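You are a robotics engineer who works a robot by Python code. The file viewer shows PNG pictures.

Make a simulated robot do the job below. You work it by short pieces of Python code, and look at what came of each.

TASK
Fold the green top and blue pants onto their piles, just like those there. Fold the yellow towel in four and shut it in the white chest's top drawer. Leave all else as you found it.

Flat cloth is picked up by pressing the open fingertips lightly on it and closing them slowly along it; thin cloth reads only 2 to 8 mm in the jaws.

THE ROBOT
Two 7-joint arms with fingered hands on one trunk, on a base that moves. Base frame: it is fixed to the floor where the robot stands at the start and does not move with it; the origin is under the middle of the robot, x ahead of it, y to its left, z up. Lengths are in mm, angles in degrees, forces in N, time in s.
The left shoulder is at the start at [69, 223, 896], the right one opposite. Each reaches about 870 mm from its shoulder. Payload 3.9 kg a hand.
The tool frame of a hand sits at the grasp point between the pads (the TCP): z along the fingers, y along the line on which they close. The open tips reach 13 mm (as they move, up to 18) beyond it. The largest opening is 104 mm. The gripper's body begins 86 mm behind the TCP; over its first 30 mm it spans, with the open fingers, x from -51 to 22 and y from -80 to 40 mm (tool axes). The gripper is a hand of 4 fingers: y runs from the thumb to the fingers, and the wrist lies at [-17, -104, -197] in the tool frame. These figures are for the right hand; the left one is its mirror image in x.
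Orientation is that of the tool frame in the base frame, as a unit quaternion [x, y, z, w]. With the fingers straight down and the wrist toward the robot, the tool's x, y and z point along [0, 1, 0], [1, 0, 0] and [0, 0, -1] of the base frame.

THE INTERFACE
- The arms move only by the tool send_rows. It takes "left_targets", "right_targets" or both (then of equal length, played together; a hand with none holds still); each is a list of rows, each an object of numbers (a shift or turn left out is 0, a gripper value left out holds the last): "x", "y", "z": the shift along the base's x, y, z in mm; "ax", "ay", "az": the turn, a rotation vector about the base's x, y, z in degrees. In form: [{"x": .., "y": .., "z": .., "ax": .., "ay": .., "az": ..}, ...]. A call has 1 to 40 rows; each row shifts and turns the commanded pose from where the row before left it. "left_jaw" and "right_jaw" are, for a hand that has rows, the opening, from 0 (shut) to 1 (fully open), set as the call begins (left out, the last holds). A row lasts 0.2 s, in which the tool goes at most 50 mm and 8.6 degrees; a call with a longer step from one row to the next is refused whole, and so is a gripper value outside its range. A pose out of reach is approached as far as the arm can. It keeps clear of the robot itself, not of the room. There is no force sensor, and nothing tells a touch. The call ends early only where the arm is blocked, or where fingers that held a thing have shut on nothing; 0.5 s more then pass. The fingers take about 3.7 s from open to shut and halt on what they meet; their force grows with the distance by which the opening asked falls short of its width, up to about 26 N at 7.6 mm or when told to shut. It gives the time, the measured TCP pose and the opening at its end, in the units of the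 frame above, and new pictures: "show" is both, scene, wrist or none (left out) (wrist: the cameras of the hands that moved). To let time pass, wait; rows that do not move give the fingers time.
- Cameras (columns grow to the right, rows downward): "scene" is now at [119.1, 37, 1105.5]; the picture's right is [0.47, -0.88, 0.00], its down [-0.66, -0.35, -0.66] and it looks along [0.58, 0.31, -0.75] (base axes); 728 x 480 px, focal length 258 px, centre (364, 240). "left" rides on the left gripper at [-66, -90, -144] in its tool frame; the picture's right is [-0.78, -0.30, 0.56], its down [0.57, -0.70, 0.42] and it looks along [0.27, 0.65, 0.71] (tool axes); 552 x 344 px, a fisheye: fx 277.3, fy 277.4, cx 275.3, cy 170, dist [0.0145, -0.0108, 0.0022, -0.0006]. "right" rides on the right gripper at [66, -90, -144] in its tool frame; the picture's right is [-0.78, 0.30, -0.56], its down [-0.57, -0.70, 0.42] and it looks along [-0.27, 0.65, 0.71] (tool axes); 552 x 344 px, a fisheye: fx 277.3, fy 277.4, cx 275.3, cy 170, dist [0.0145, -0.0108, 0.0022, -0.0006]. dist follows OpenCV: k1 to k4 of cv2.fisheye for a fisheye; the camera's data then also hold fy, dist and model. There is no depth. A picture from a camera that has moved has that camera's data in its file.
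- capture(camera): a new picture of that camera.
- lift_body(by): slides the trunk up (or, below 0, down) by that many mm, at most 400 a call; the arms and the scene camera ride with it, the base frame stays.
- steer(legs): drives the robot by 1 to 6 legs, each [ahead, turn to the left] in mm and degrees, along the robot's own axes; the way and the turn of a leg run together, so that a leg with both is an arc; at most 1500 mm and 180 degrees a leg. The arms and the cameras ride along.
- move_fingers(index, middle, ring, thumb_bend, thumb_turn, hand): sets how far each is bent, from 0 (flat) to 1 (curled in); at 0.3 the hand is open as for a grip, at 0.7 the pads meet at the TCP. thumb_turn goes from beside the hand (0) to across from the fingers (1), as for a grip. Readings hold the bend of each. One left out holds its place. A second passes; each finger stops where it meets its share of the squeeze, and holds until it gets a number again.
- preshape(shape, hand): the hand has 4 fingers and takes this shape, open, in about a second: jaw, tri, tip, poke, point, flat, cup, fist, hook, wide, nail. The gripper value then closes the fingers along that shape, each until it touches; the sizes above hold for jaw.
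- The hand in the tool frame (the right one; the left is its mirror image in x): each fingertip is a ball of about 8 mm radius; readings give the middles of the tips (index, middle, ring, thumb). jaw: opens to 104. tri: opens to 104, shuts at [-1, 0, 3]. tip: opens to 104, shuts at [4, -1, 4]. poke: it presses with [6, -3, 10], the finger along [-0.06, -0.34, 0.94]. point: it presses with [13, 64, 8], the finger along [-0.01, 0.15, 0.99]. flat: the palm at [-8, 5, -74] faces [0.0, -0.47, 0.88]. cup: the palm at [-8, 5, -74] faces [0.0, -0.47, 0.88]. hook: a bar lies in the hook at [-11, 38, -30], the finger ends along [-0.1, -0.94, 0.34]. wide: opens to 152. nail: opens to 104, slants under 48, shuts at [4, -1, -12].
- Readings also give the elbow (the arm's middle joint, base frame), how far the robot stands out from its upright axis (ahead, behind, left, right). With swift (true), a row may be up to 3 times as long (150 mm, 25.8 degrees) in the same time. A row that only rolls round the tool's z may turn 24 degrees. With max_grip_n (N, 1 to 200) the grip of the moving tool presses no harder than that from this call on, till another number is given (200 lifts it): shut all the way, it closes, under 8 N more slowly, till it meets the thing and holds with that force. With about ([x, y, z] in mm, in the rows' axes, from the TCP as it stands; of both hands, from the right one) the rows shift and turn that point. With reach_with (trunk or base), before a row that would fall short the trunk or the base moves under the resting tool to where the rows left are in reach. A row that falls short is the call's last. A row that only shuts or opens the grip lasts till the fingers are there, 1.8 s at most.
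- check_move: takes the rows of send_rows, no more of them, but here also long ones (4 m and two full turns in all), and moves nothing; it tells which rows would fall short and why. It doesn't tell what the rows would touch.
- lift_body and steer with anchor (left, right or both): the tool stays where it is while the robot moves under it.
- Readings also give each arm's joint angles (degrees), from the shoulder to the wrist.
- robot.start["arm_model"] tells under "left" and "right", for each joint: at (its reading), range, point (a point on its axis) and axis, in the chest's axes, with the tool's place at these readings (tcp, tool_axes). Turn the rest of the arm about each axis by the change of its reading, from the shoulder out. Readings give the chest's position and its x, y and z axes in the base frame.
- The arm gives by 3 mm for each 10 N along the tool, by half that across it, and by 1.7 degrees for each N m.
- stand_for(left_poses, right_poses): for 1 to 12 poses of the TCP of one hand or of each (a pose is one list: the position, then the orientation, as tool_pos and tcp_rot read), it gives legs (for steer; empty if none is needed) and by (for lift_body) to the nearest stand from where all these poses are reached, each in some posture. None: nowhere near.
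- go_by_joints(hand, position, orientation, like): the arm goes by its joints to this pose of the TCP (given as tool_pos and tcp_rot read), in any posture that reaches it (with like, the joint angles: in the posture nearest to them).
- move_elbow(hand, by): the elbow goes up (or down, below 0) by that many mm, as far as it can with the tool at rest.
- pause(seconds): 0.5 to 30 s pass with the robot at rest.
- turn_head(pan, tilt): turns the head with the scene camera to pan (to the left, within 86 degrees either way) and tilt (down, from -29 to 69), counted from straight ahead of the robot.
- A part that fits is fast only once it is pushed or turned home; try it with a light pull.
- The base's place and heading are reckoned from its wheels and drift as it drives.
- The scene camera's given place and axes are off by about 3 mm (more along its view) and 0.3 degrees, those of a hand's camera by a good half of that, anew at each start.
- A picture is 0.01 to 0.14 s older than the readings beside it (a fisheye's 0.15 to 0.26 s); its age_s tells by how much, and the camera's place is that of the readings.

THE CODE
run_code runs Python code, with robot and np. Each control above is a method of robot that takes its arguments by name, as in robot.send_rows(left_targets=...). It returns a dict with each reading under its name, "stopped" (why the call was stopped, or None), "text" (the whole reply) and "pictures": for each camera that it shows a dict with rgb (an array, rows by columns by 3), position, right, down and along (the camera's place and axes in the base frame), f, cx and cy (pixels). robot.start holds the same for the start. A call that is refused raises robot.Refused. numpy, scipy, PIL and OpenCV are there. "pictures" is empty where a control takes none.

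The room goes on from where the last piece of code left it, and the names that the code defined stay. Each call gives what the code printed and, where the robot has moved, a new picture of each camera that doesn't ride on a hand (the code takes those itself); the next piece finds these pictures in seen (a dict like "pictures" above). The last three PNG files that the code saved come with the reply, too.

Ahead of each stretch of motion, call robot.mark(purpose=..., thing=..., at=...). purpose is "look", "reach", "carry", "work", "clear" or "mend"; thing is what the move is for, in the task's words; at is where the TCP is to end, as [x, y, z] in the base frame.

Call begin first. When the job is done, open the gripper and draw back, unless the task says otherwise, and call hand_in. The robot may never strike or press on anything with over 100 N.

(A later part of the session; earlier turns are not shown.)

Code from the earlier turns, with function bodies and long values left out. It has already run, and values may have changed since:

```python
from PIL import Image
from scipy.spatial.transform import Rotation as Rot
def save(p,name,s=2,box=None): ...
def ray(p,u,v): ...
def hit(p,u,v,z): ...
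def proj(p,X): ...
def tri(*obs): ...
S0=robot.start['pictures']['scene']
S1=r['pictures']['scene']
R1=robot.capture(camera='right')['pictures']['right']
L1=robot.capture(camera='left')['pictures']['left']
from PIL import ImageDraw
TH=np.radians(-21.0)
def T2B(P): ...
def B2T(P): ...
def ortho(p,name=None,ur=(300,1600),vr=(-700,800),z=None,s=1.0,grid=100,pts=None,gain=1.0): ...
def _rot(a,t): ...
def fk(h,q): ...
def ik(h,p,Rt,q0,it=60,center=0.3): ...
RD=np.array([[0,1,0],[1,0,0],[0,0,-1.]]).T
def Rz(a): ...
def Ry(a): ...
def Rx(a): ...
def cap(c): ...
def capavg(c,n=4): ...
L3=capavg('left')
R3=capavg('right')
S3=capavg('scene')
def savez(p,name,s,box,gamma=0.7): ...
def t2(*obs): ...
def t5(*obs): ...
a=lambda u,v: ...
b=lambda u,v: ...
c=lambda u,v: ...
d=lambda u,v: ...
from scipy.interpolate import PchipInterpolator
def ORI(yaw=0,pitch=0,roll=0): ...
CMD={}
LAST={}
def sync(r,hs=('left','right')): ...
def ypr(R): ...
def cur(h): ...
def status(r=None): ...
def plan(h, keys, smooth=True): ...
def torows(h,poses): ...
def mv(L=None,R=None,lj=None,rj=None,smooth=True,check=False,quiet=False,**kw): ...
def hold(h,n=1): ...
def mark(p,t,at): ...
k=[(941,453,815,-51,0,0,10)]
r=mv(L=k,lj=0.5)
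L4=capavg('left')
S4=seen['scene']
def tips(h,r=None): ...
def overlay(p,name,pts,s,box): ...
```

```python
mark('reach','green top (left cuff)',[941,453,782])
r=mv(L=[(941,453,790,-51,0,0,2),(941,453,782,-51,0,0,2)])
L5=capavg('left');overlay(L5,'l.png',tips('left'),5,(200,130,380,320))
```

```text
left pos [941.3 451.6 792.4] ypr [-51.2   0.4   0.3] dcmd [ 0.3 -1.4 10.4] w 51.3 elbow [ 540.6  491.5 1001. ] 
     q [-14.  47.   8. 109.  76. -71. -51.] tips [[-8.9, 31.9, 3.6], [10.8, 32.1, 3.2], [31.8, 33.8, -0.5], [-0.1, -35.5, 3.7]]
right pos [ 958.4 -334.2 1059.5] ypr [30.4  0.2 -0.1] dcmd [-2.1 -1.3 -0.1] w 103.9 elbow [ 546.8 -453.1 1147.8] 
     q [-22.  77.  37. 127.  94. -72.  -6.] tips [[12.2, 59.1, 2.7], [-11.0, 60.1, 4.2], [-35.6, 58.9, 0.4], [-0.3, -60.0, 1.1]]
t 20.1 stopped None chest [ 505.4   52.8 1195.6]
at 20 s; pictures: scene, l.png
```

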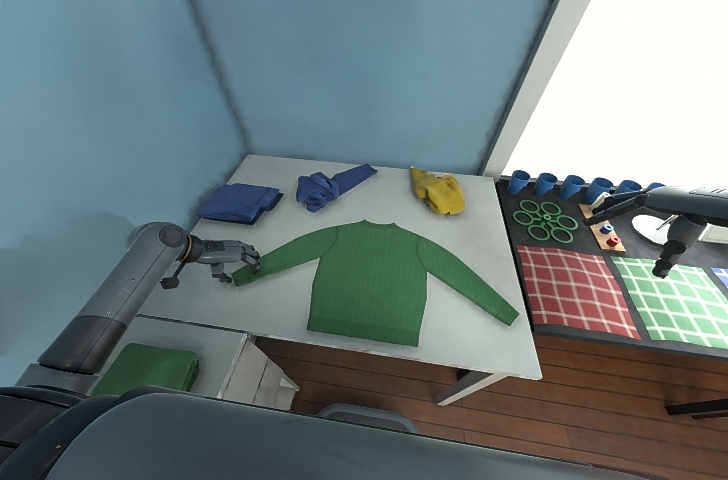

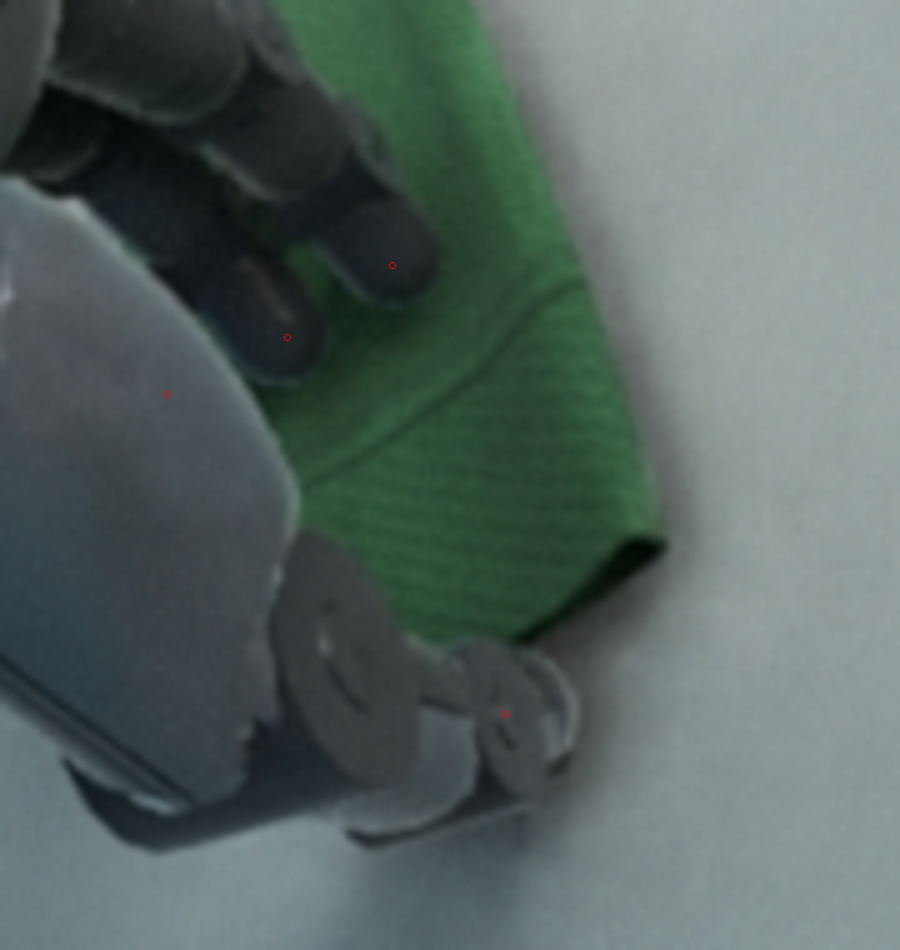

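```python
mark('work','green top (left cuff)',[941,453,790])
r=mv(L=[(941,453,790,-51,0,0,1)])
```

```text
left pos [940.6 452.6 793.3] ypr [-51.2   0.4   0.1] dcmd [-0.4 -0.4  3.3] w 51.8 elbow [ 539.5  492.1 1001. ] 
     q [-14.  47.   9. 109.  76. -71. -51.] tips [[-10.2, 35.0, 4.6], [10.9, 34.6, 4.3], [31.8, 33.8, -0.5], [0.5, -33.9, 3.3]]
right pos [ 959.6 -333.  1060. ] ypr [30.4  0.1 -0.1] dcmd [-0.9 -0.1  0.4] w 103.9 elbow [ 546.8 -453.1 1147.8] 
     q [-22.  77.  37. 127.  94. -72.  -6.] tips [[12.2, 59.1, 2.7], [-11.0, 60.1, 4.2], [-35.6, 58.9, 0.4], [-0.3, -60.0, 1.1]]
t 20.8 stopped None chest [ 507.1   54.  1195.2]
at 21 s; pictures: scene
```

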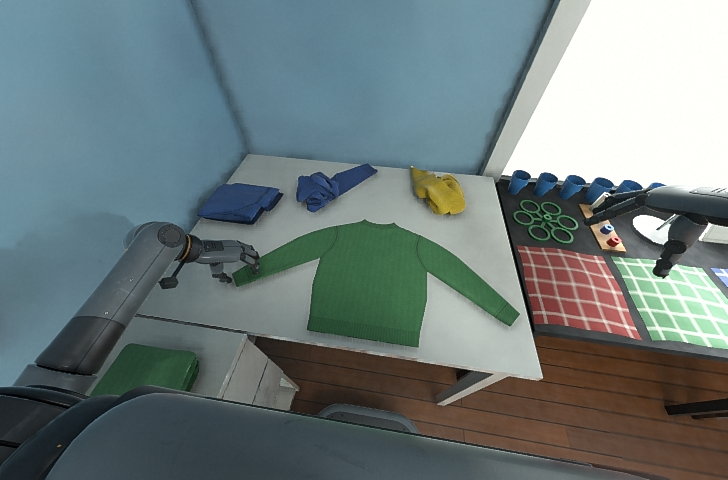

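```python
r=mv(L=hold('left',10),lj=0.0)
L5=capavg('left');overlay(L5,'l.png',tips('left'),5,(200,130,380,320))
```

```text
left pos [941.7 451.3 793.8] ypr [-51.2   0.2   0.1] dcmd [ 0.7 -1.7  3.8] w 0.0 elbow [ 540.8  491.4 1002. ] 
     q [-14.  47.   8. 109.  76. -71. -50.] tips [[-6.7, 4.8, 4.8], [10.7, 4.2, 3.7], [28.7, -0.8, 0.5], [1.7, -9.6, 3.0]]
right pos [ 959.9 -333.8 1059.6] ypr [30.4  0.1 -0.1] dcmd [-0.6 -0.9  0. ] w 103.9 elbow [ 546.8 -453.1 1147.8] 
     q [-22.  77.  37. 127.  94. -72.  -6.] tips [[12.2, 59.1, 2.7], [-11.0, 60.1, 4.2], [-35.6, 58.9, 0.4], [-0.3, -60.0, 1.1]]
t 25.6 stopped None chest [ 507.4   53.6 1195.4]
at 26 s; pictures: scene, l.png
```

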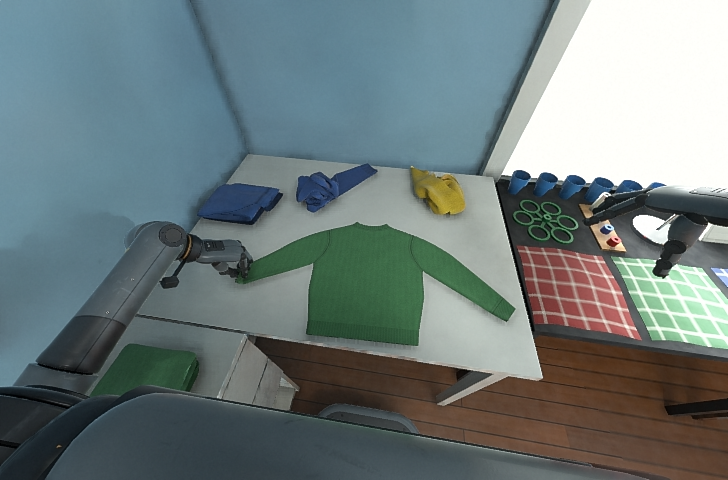

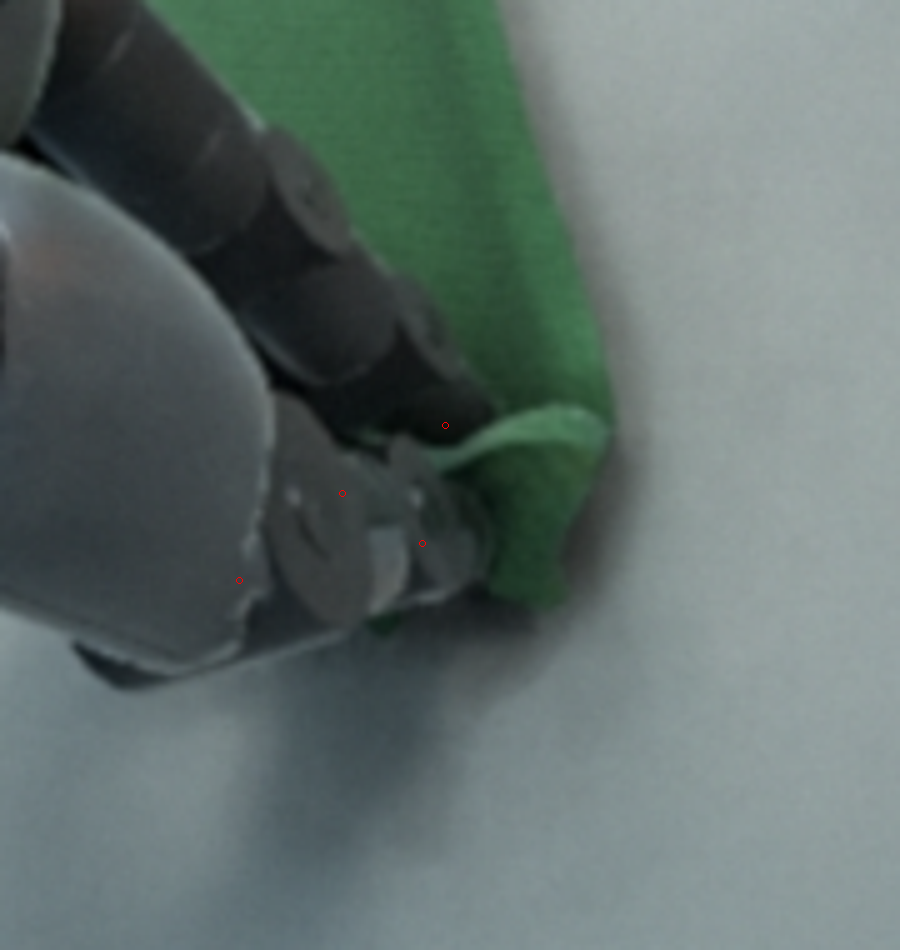

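```python
S5=capavg('scene')
def top(p=None,name='o.png',ur=(760,1300),vr=(-330,560),z=780,s=1.5,grid=50,**k):
    p=p or capavg('scene');ortho(p,name,ur=ur,vr=vr,z=z,s=s,grid=grid,**k);return p
top(S5)
def at(p,u,v,z=780): return B2T(hit(p,u,v,z))
```

```text
at 26 s; pictures: o.png
```

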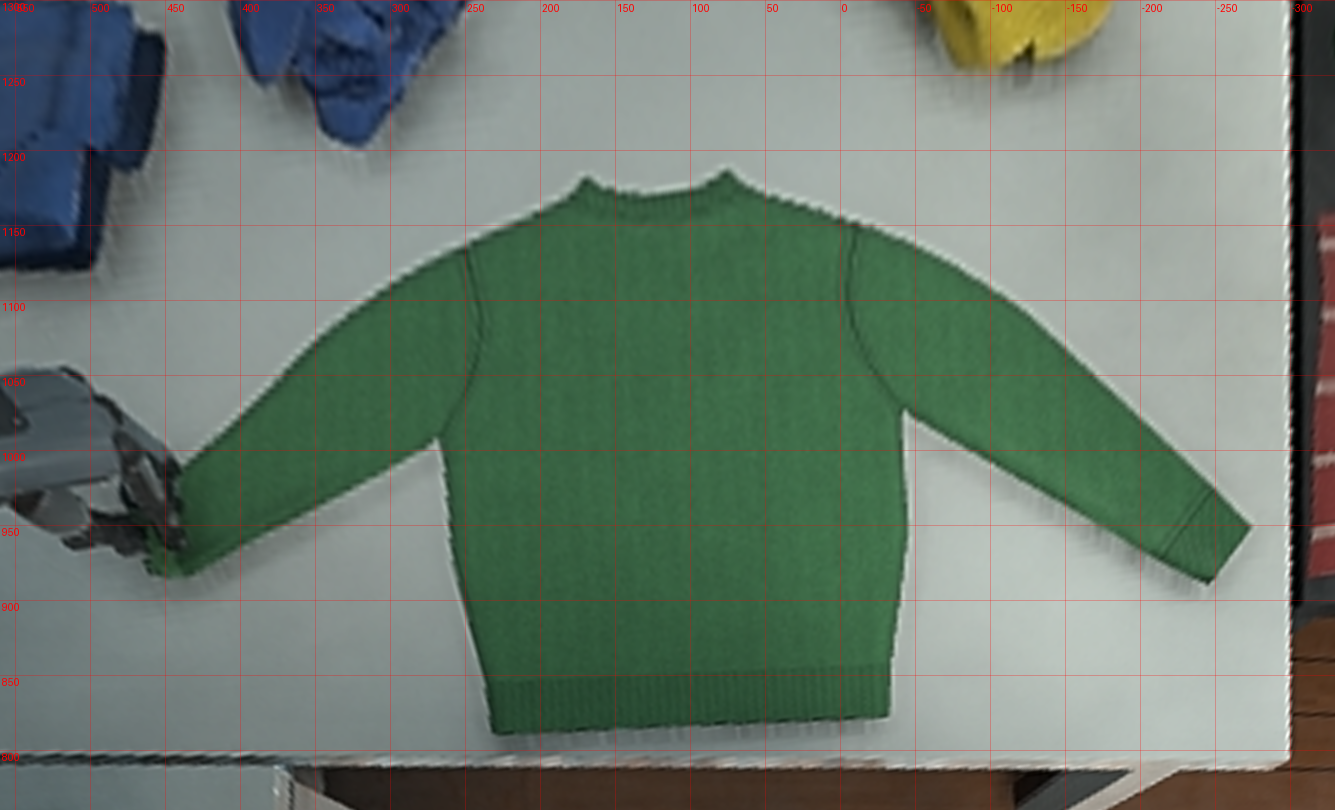

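```python
G=dict(o=np.array([817.,100.]),a=3.4)
def g2t(a,b):
    t=np.radians(G['a']);return tuple(G['o']+a*np.array([np.cos(t),np.sin(t)])+b*np.array([-np.sin(t),np.cos(t)]))
def t2g(u,v):
    t=np.radians(G['a']);d=np.array([u,v])-G['o'];return np.array([d@[np.cos(t),np.sin(t)],d@[-np.sin(t),np.cos(t)]])
print(t2g(941,452))
mark('work','green top (fold left sleeve in)',g2t(145,190)+(930,))
k=[g2t(145,330)+(825,-53,0,0,3),g2t(145,270)+(890,-65,-3,0,4),g2t(145,185)+(925,-82,-8,0,4)]
mv(L=k,check=True)
r=mv(L=k)
L5=cap('left');save(L5,'l.png');R5=cap('right');save(R5,'r.png');save(cap('scene'),'s.png',4,(180,150,540,380))
```

```text
[144.7 344. ]
rows 11 max step 24.5 5.0 | every row is in reach
left fingertips at the last pose, as now bent (base frame): [[984.0, -69.0, 920.0], [1002.0, -74.0, 921.0], [1020.0, -73.0, 924.0], [996.0, -58.0, 923.0]]
left pos [949.8 292.6 925.7] ypr [-82.   -8.1  -0.1] dcmd [-1.  -0.7  0.7] w 0.0 elbow [ 647.4  512.1 1036.9] 
     q [ 10.  56.  -7. 126.  83. -90. -39.] tips [[-6.7, 4.8, 4.8], [10.7, 4.2, 3.7], [28.7, -0.8, 0.5], [1.7, -9.6, 3.0]]
right pos [ 960.2 -333.  1059.4] ypr [30.4  0.1 -0.1] dcmd [-0.3 -0.1 -0.2] w 103.9 elbow [ 546.8 -453.1 1147.8] 
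     q [-22.  77.  37. 127.  94. -72.  -6.] tips [[12.2, 59.1, 2.7], [-11.0, 60.1, 4.2], [-35.6, 58.9, 0.4], [-0.3, -60.0, 1.1]]
t 28.3 stopped None chest [ 508.    54.2 1195.2]
at 29 s; pictures: scene, l.png, r.png, s.png
```

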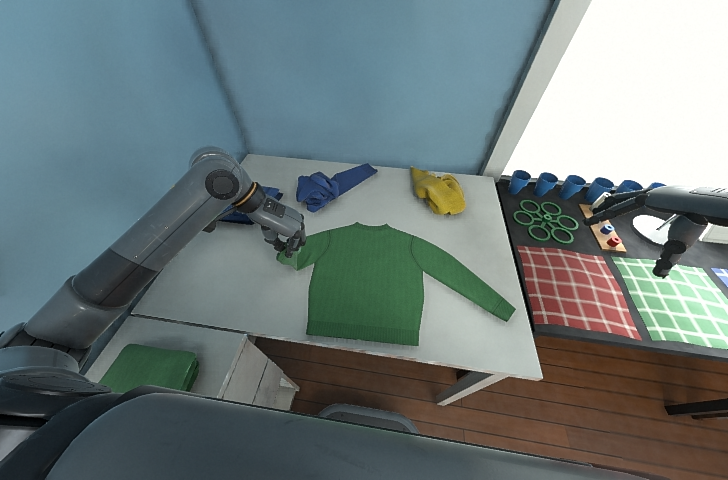

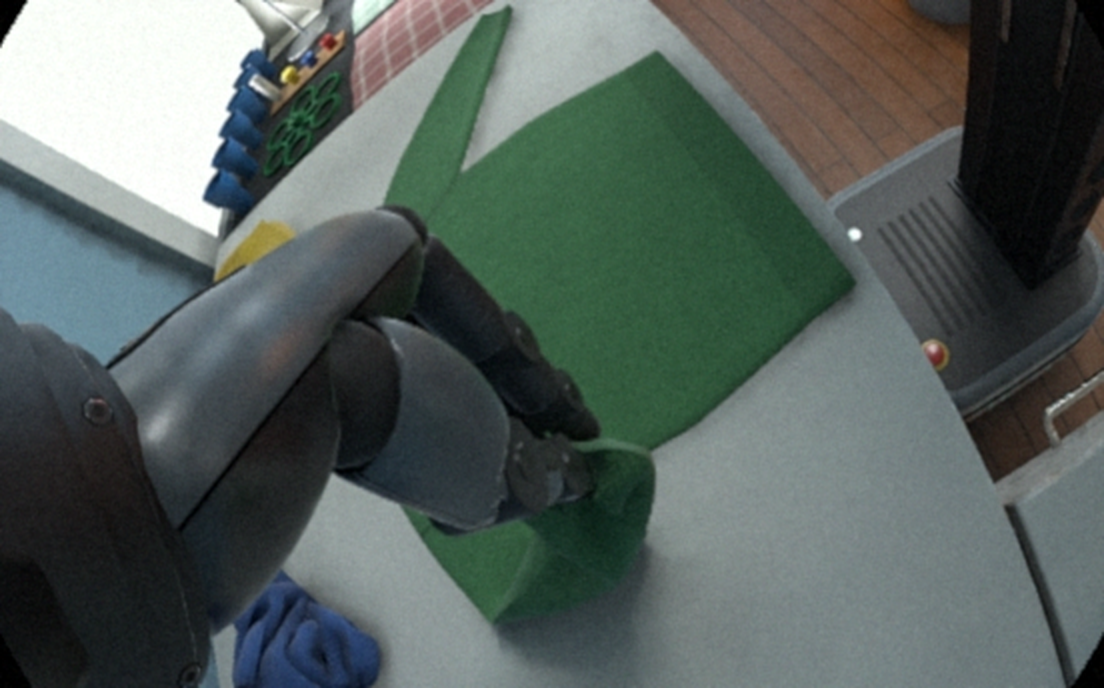

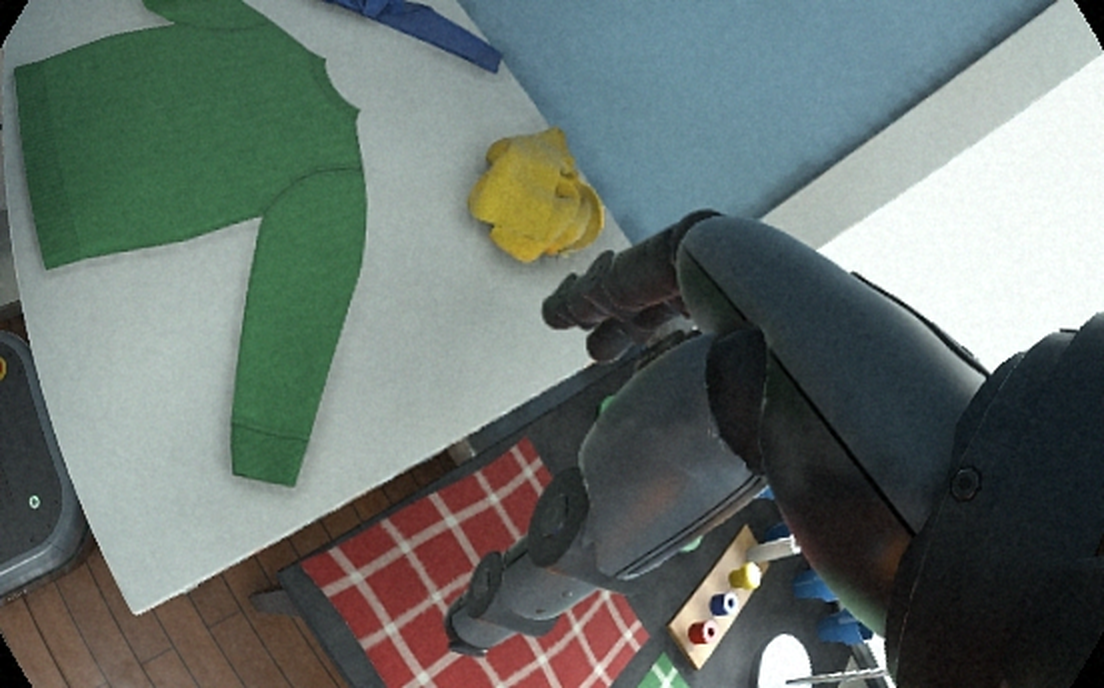

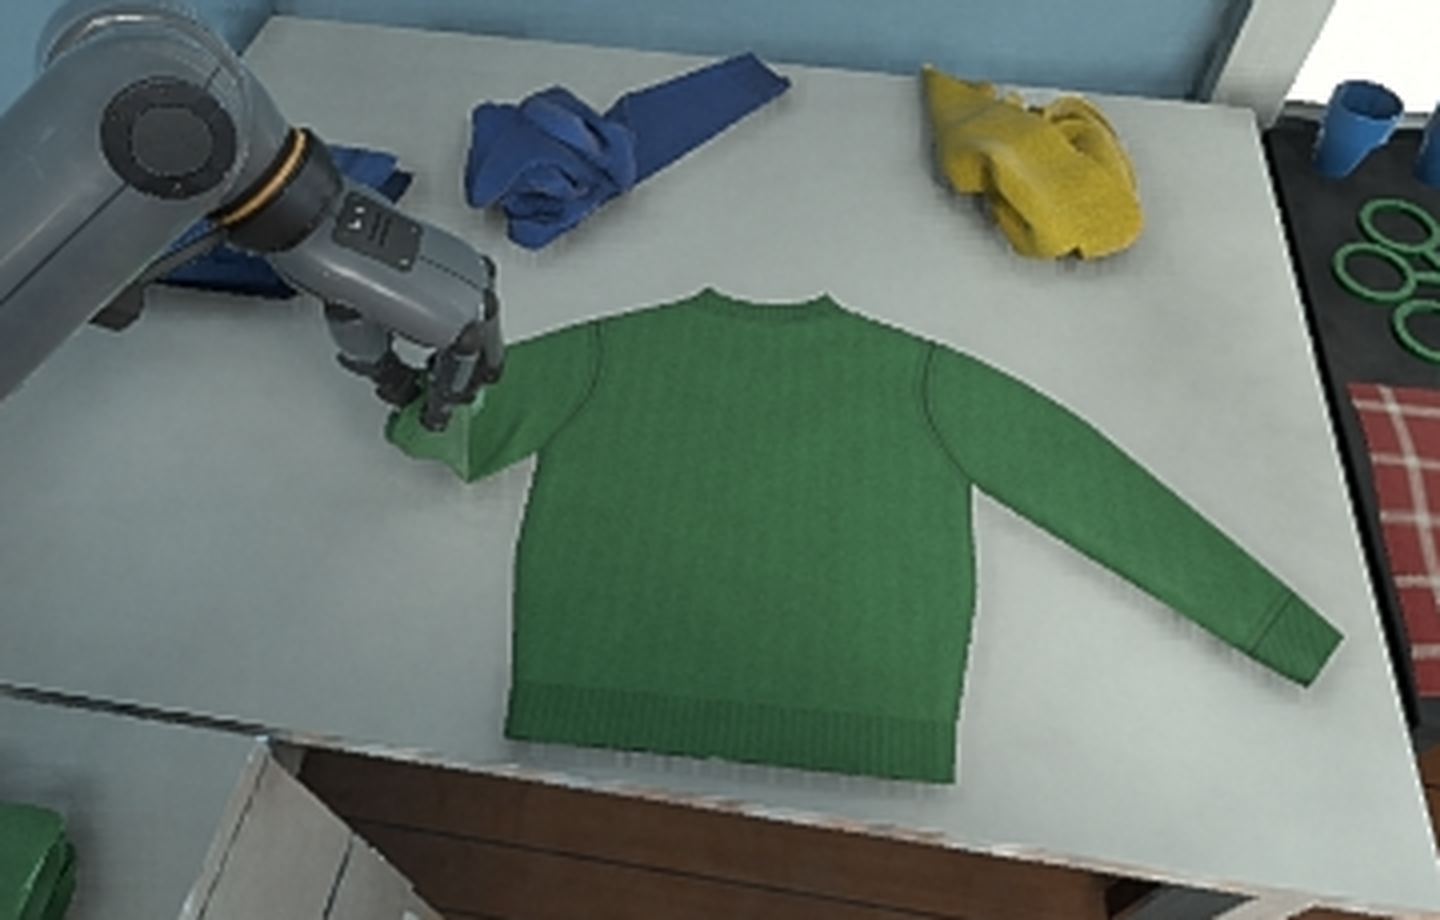

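```python
mark('work','green top (fold left sleeve in)',g2t(145,-30)+(812,))
k=[g2t(145,100)+(912,-98,-14,0,4),g2t(145,15)+(860,-114,-18,0,4),g2t(145,-30)+(812,-120,-20,0,4)]
r=mv(L=k)
L5=cap('left');save(L5,'l.png');R5=cap('right');save(R5,'r.png');top()
```

```text
left pos [963.3  78.1 812. ] ypr [-120.   -20.3    0.2] dcmd [-0.2 -0.6 -0. ] w 0.0 elbow [ 781.4  378.5 1007. ] 
     q [ 38.  30. -54. 106.  62. -90. -52.] tips [[-6.7, 4.8, 4.8], [10.7, 4.2, 3.7], [28.7, -0.8, 0.5], [2.5, -8.4, 1.7]]
right pos [ 960.3 -332.9 1059.5] ypr [30.4  0.1 -0.1] dcmd [-0.2  0.  -0.1] w 103.9 elbow [ 546.8 -453.1 1147.8] 
     q [-22.  77.  37. 127.  94. -72.  -6.] tips [[12.2, 59.1, 2.7], [-11.0, 60.1, 4.2], [-35.6, 58.9, 0.4], [-0.3, -60.0, 1.1]]
t 31.6 stopped None chest [ 508.    54.3 1195.5]
at 32 s; pictures: scene, l.png, r.png, o.png
```

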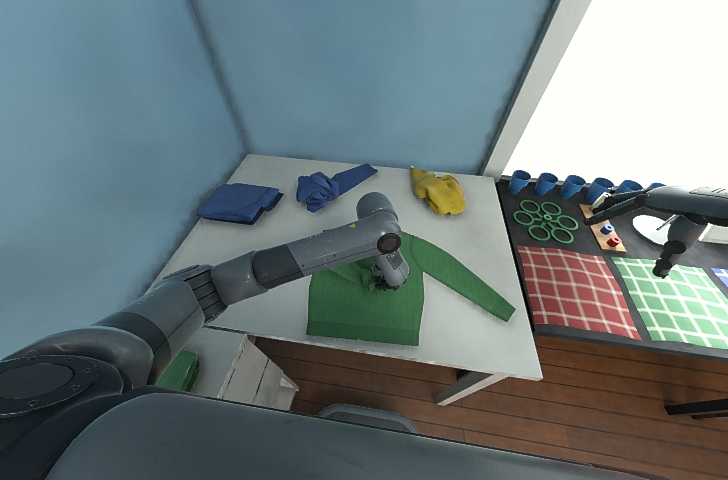

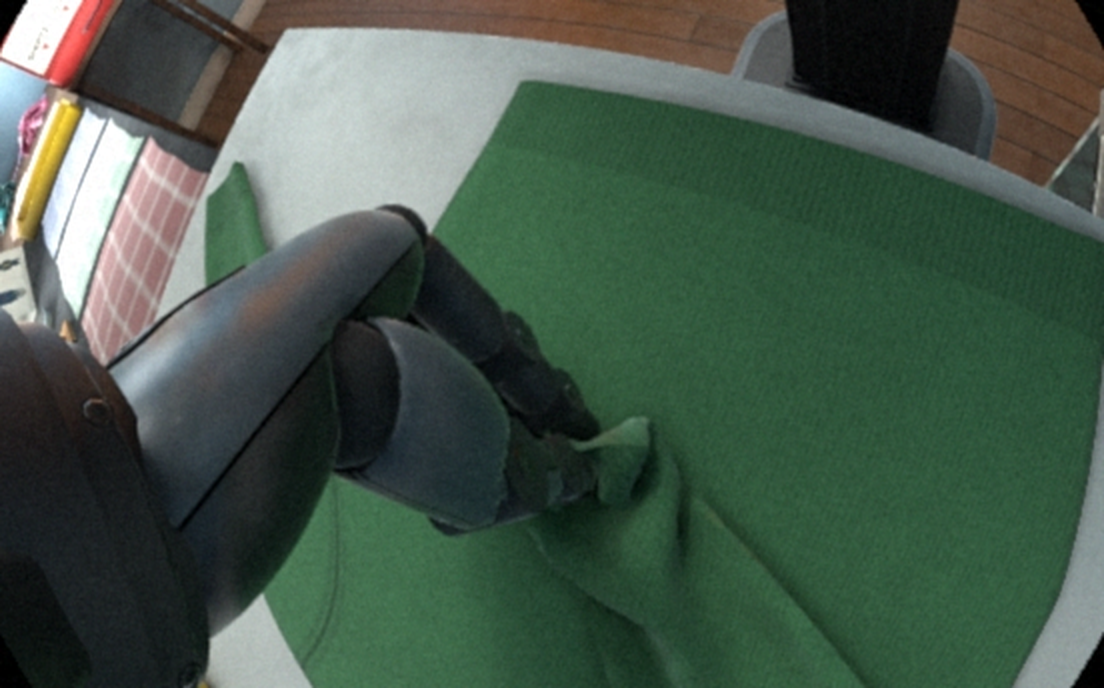

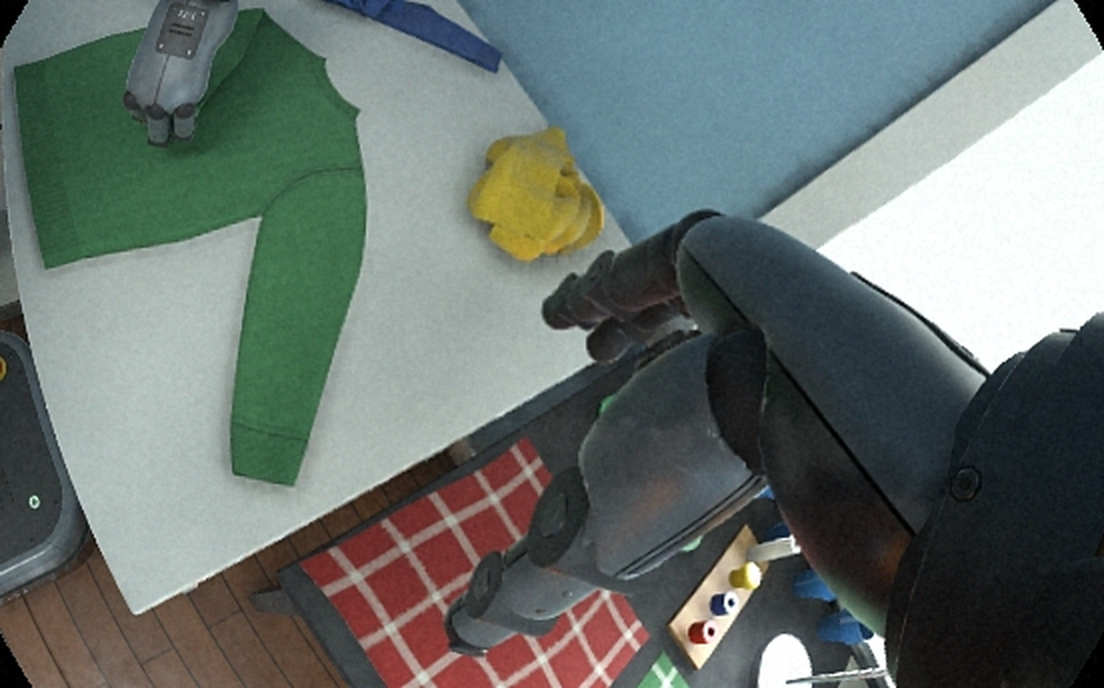

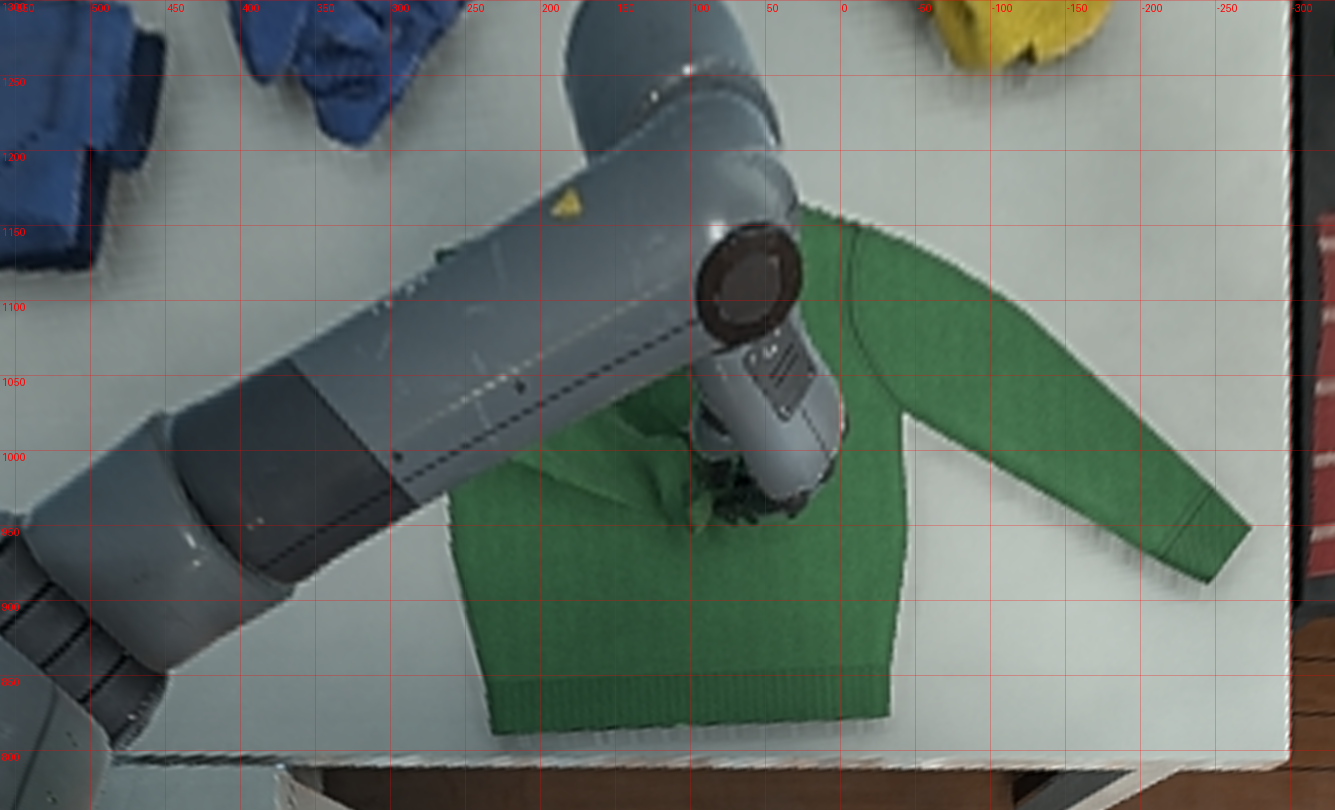

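```python
mark('clear','green top (left sleeve)',g2t(140,-40)+(850,))
r=mv(L=[g2t(145,-30)+(813,-120,-20,0,3),g2t(140,-42)+(850,-116,-12,0,3)],lj=0.45,quiet=True)
mark('reach','green top (right cuff)',[944,-241,796])
kl=[(960,150,920,-100,0,0,4),(950,400,930,-70,0,0,8)]
kr=[(946,-250,860,50,0,0,7),(944,-241,805,53,0,0,4),(944,-241,794,53,0,0,2)]
r=mv(L=kl,R=kr,rj=0.5)
R5=capavg('right');overlay(R5,'r.png',tips('right'),5,(170,130,350,320));S6=top()
```

```text
left pos [949.6 400.3 929.9] ypr [-69.8   0.2   0. ] dcmd [-0.4  0.3 -0.1] w 47.2 elbow [ 588.6  520.5 1036. ] 
     q [ -4.  56.  13. 119.  91. -88. -48.] tips [[-10.3, 31.6, 4.1], [11.4, 30.4, 3.8], [32.8, 32.0, 0.6], [-0.6, -31.7, 3.4]]
right pos [ 943.8 -241.2  794.7] ypr [52.8  0.3  0. ] dcmd [-0.2 -0.2  0.7] w 51.5 elbow [ 565.4 -432.1 1074.1] 
     q [-12.  67. -13. 121.  76. -48. -30.] tips [[9.4, 33.2, 3.7], [-10.9, 33.6, 3.5], [-31.1, 33.2, 0.1], [-0.1, -35.1, 3.3]]
t 37.3 stopped None chest [ 507.9   54.3 1195.3]
at 37 s; pictures: scene, r.png, o.png
```

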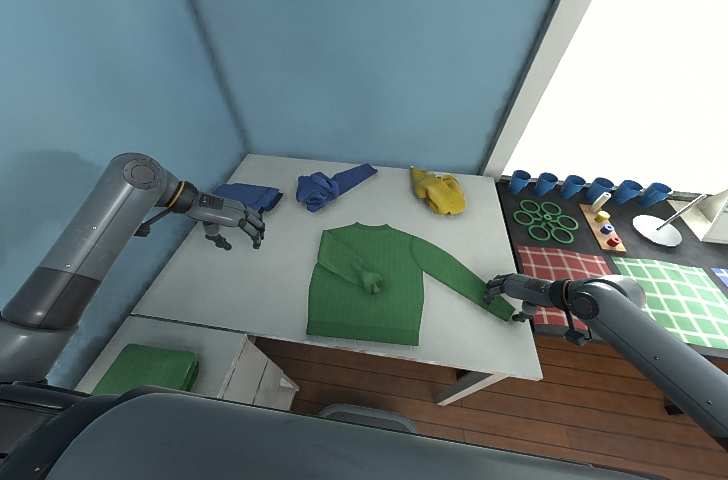

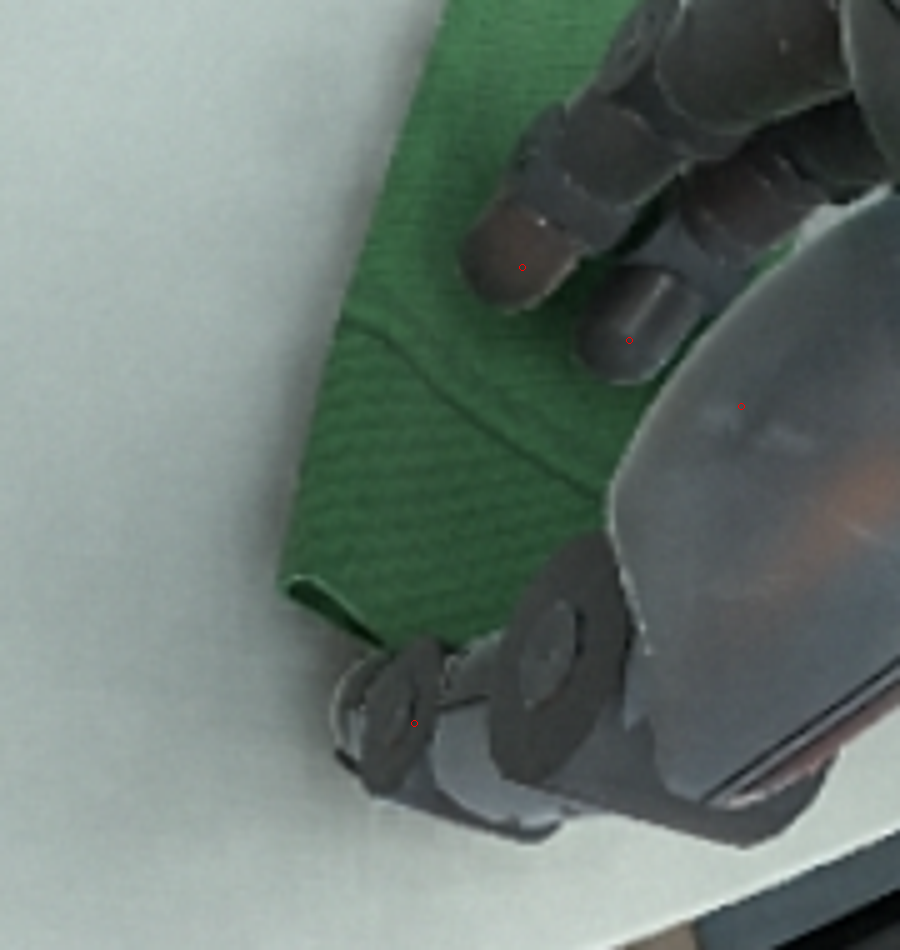

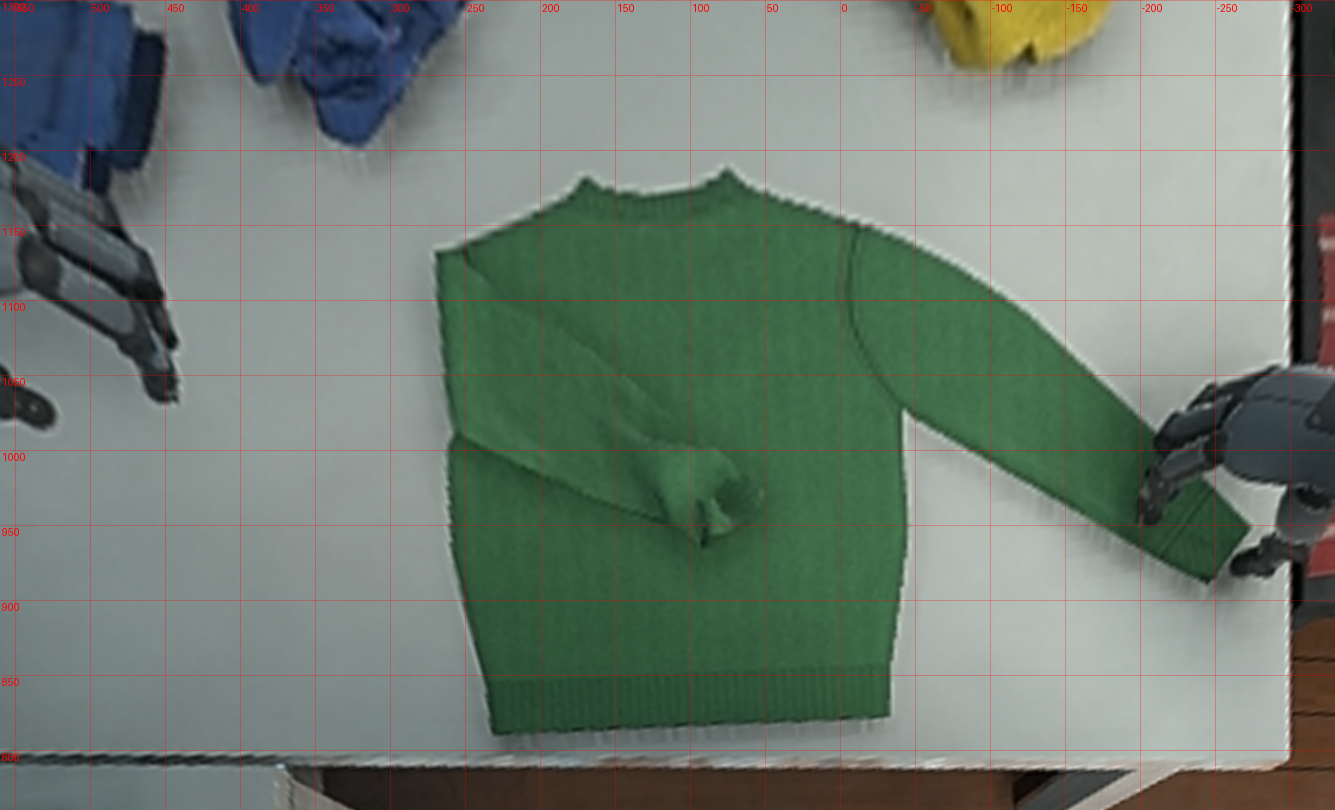

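```python
L6=capavg('left',6)
def around(p,P,name,w=60,h=45,s=8,gamma=0.7):
    u,v=proj(p,T2B(P))[0];u=int(u);v=int(v)
    savez(p,name,s,(u-w,v-h,u+w,v+h),gamma)
around(L6,[975,90,790],'l.png');around(S6,[975,90,790],'s.png',40,30,12);around(R5,[975,90,790],'r.png')
```

```text
at 37 s; pictures: l.png, s.png, r.png
```

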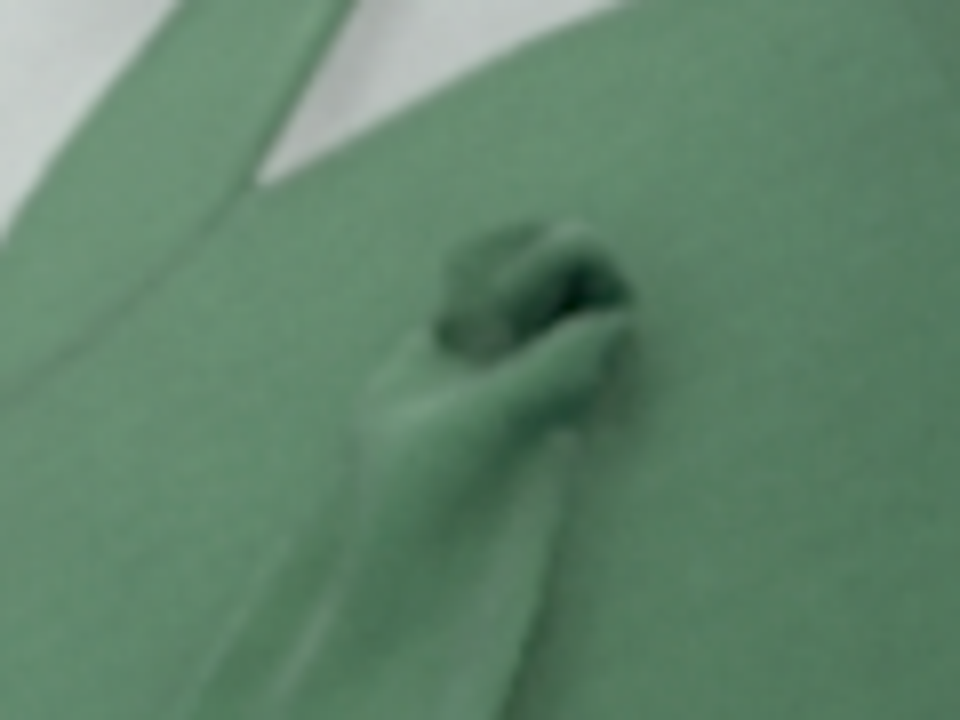

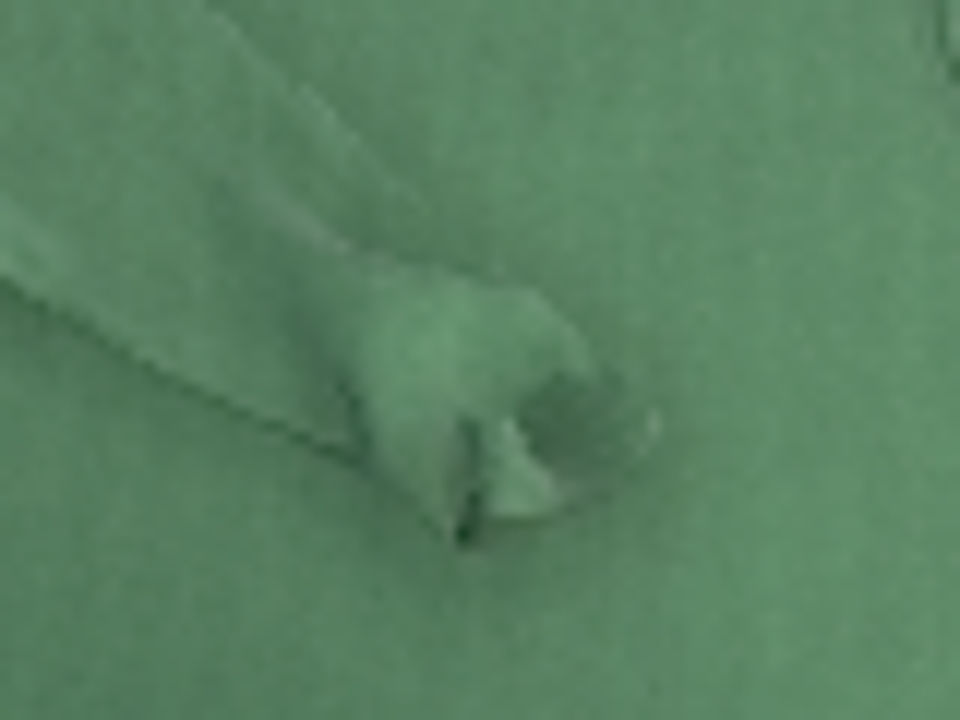

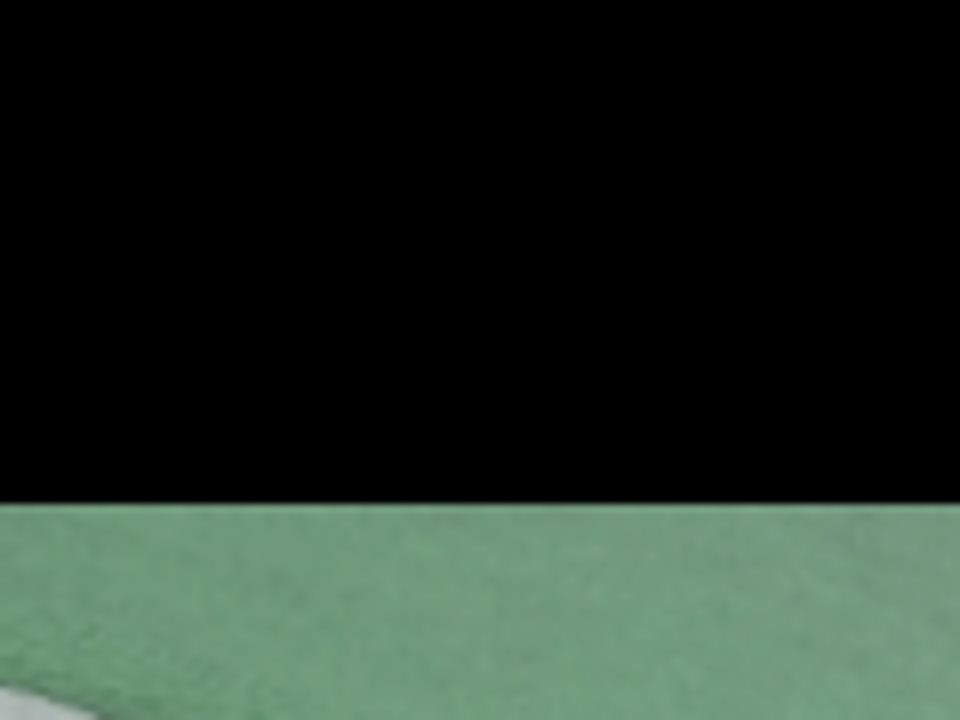

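```python
mark('work','green top (smooth left cuff)',[930,55,810])
kl=[(1010,215,850,-112,-12,0,6),(1003,176,812,-120,-15,0,3),(968,117,809,-120,-15,0,4),(930,55,807,-120,-15,0,4),(925,50,850,-115,-10,0,2),(950,380,930,-70,0,0,10)]
r=mv(L=kl)
S6=top();L6=capavg('left',4);around(L6,[965,80,790],'l.png')
```

```text
Traceback (most recent call last):
  File "code23", line 4, in <module>
    r=mv(L=kl)
  File "code13", line 48, in mv
    r=robot.send_rows(**a,**kw)
Refused: row 1 steps farther than a row can; nothing moved
at 37 s; pictures: scene
```

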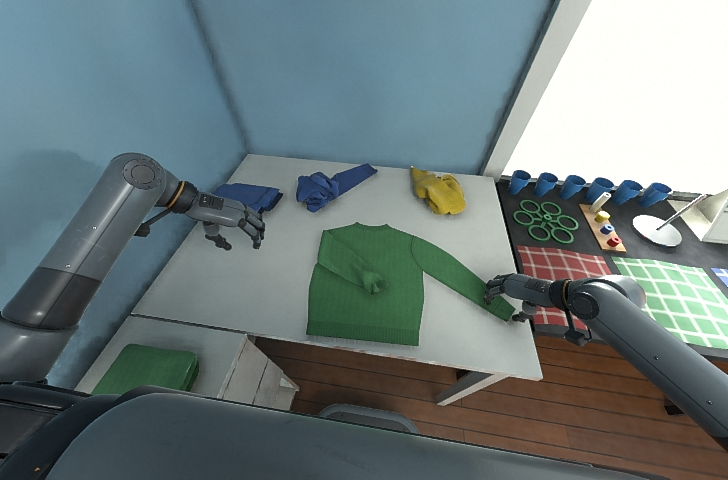

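```python
def curve(h,keys,smooth=True):
    K=[cur(h)];T=[0]
    for k in keys:
        a=np.array(k[:6],float)
        if len(K)==1: K[0][3]+=360*np.round((a[3]-K[0][3])/360)
        K.append(a);T.append(T[-1]+k[6])
    K=np.array(K);T=np.array(T,float)
    if smooth and len(T)>2:
        f=PchipInterpolator(T,K);return (lambda t:f(np.clip(t,0,T[-1]))),T[-1]
    return (lambda t:np.stack([np.interp(t,T,K[:,i]) for i in range(6)],-1)),T[-1]
def planall(L,R,smooth=True,vmax=46.,wmax=8.):
    C={h:curve(h,k,smooth) for h,k in (('left',L),('right',R)) if k}
    Tn=max(c[1] for c in C.values());ts=np.linspace(0,Tn,int(Tn*10)+1);cost=np.diff(ts)
    for h,(f,_) in C.items():
        X=f(ts);Rs=Rot.from_matrix([ORI(*x[3:]) for x in X])
        cost=np.maximum(cost,np.maximum(np.linalg.norm(np.diff(X[:,:3],axis=0),axis=1)/vmax,np.degrees((Rs[1:]*Rs[:-1].inv()).magnitude())/wmax))
    S=np.r_[0,np.cumsum(cost)];n=int(np.ceil(S[-1]-1e-6));tt=np.interp(np.linspace(0,S[-1],n+1)[1:],S,ts)
    return {h:[(T2B(x[:3]),ORI(*x[3:])) for x in f(tt)] for h,(f,_) in C.items()},n
def mv(L=None,R=None,lj=None,rj=None,smooth=True,check=False,quiet=False,vmax=46.,wmax=8.,**kw):
    PS,n=planall(L,R,smooth,vmax,wmax)
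    if check:
        a={h+'_targets':torows(h,PS[h][::int(np.ceil(n/39))]+[PS[h][-1]]) for h in PS}
        c=robot.check_move(**a);print('rows',n,'|',c['text']);return c
    for i in range(0,n,40):
        a={h+'_targets':torows(h,PS[h][i:i+40]) for h in PS}
        if i==0 and lj is not None:a['left_jaw']=lj
        if i==0 and rj is not None:a['right_jaw']=rj
        r=robot.send_rows(**a,**kw)
        for h in PS: CMD[h]=PS[h][i:i+40][-1]
        LAST.update({k:v for k,v in r.items() if k not in('pictures','text')})
        if r['stopped']:
            status(r);print(r['text']); sync(r,list(PS));raise RuntimeError('stopped: '+str(r['stopped']))
    if not quiet: status(r)
    return r
r=mv(L=kl)
S6=top();L6=capavg('left',4);around(L6,[965,80,790],'l.png')
```

```text
left pos [949.  379.5 929.5] ypr [-69.9  -0.    0.2] dcmd [-1.  -0.5 -0.5] w 47.0 elbow [ 596.5  496.8 1005. ] 
     q [ -2.  48.  13. 122.  84. -94. -46.] tips [[-10.3, 31.6, 4.1], [11.4, 30.4, 3.8], [32.8, 32.0, 0.6], [-0.6, -31.7, 3.4]]
right pos [ 943.6 -241.2  794.5] ypr [52.8  0.3  0. ] dcmd [-0.4 -0.2  0.5] w 52.0 elbow [ 565.4 -432.1 1074.1] 
     q [-12.  67. -13. 121.  75. -48. -30.] tips [[9.8, 34.3, 3.4], [-11.1, 34.2, 3.6], [-31.1, 33.2, 0.1], [-0.1, -35.1, 3.3]]
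t 43.9 stopped None chest [ 507.8   54.1 1195.3]
at 44 s; pictures: scene, o.png, l.png
```

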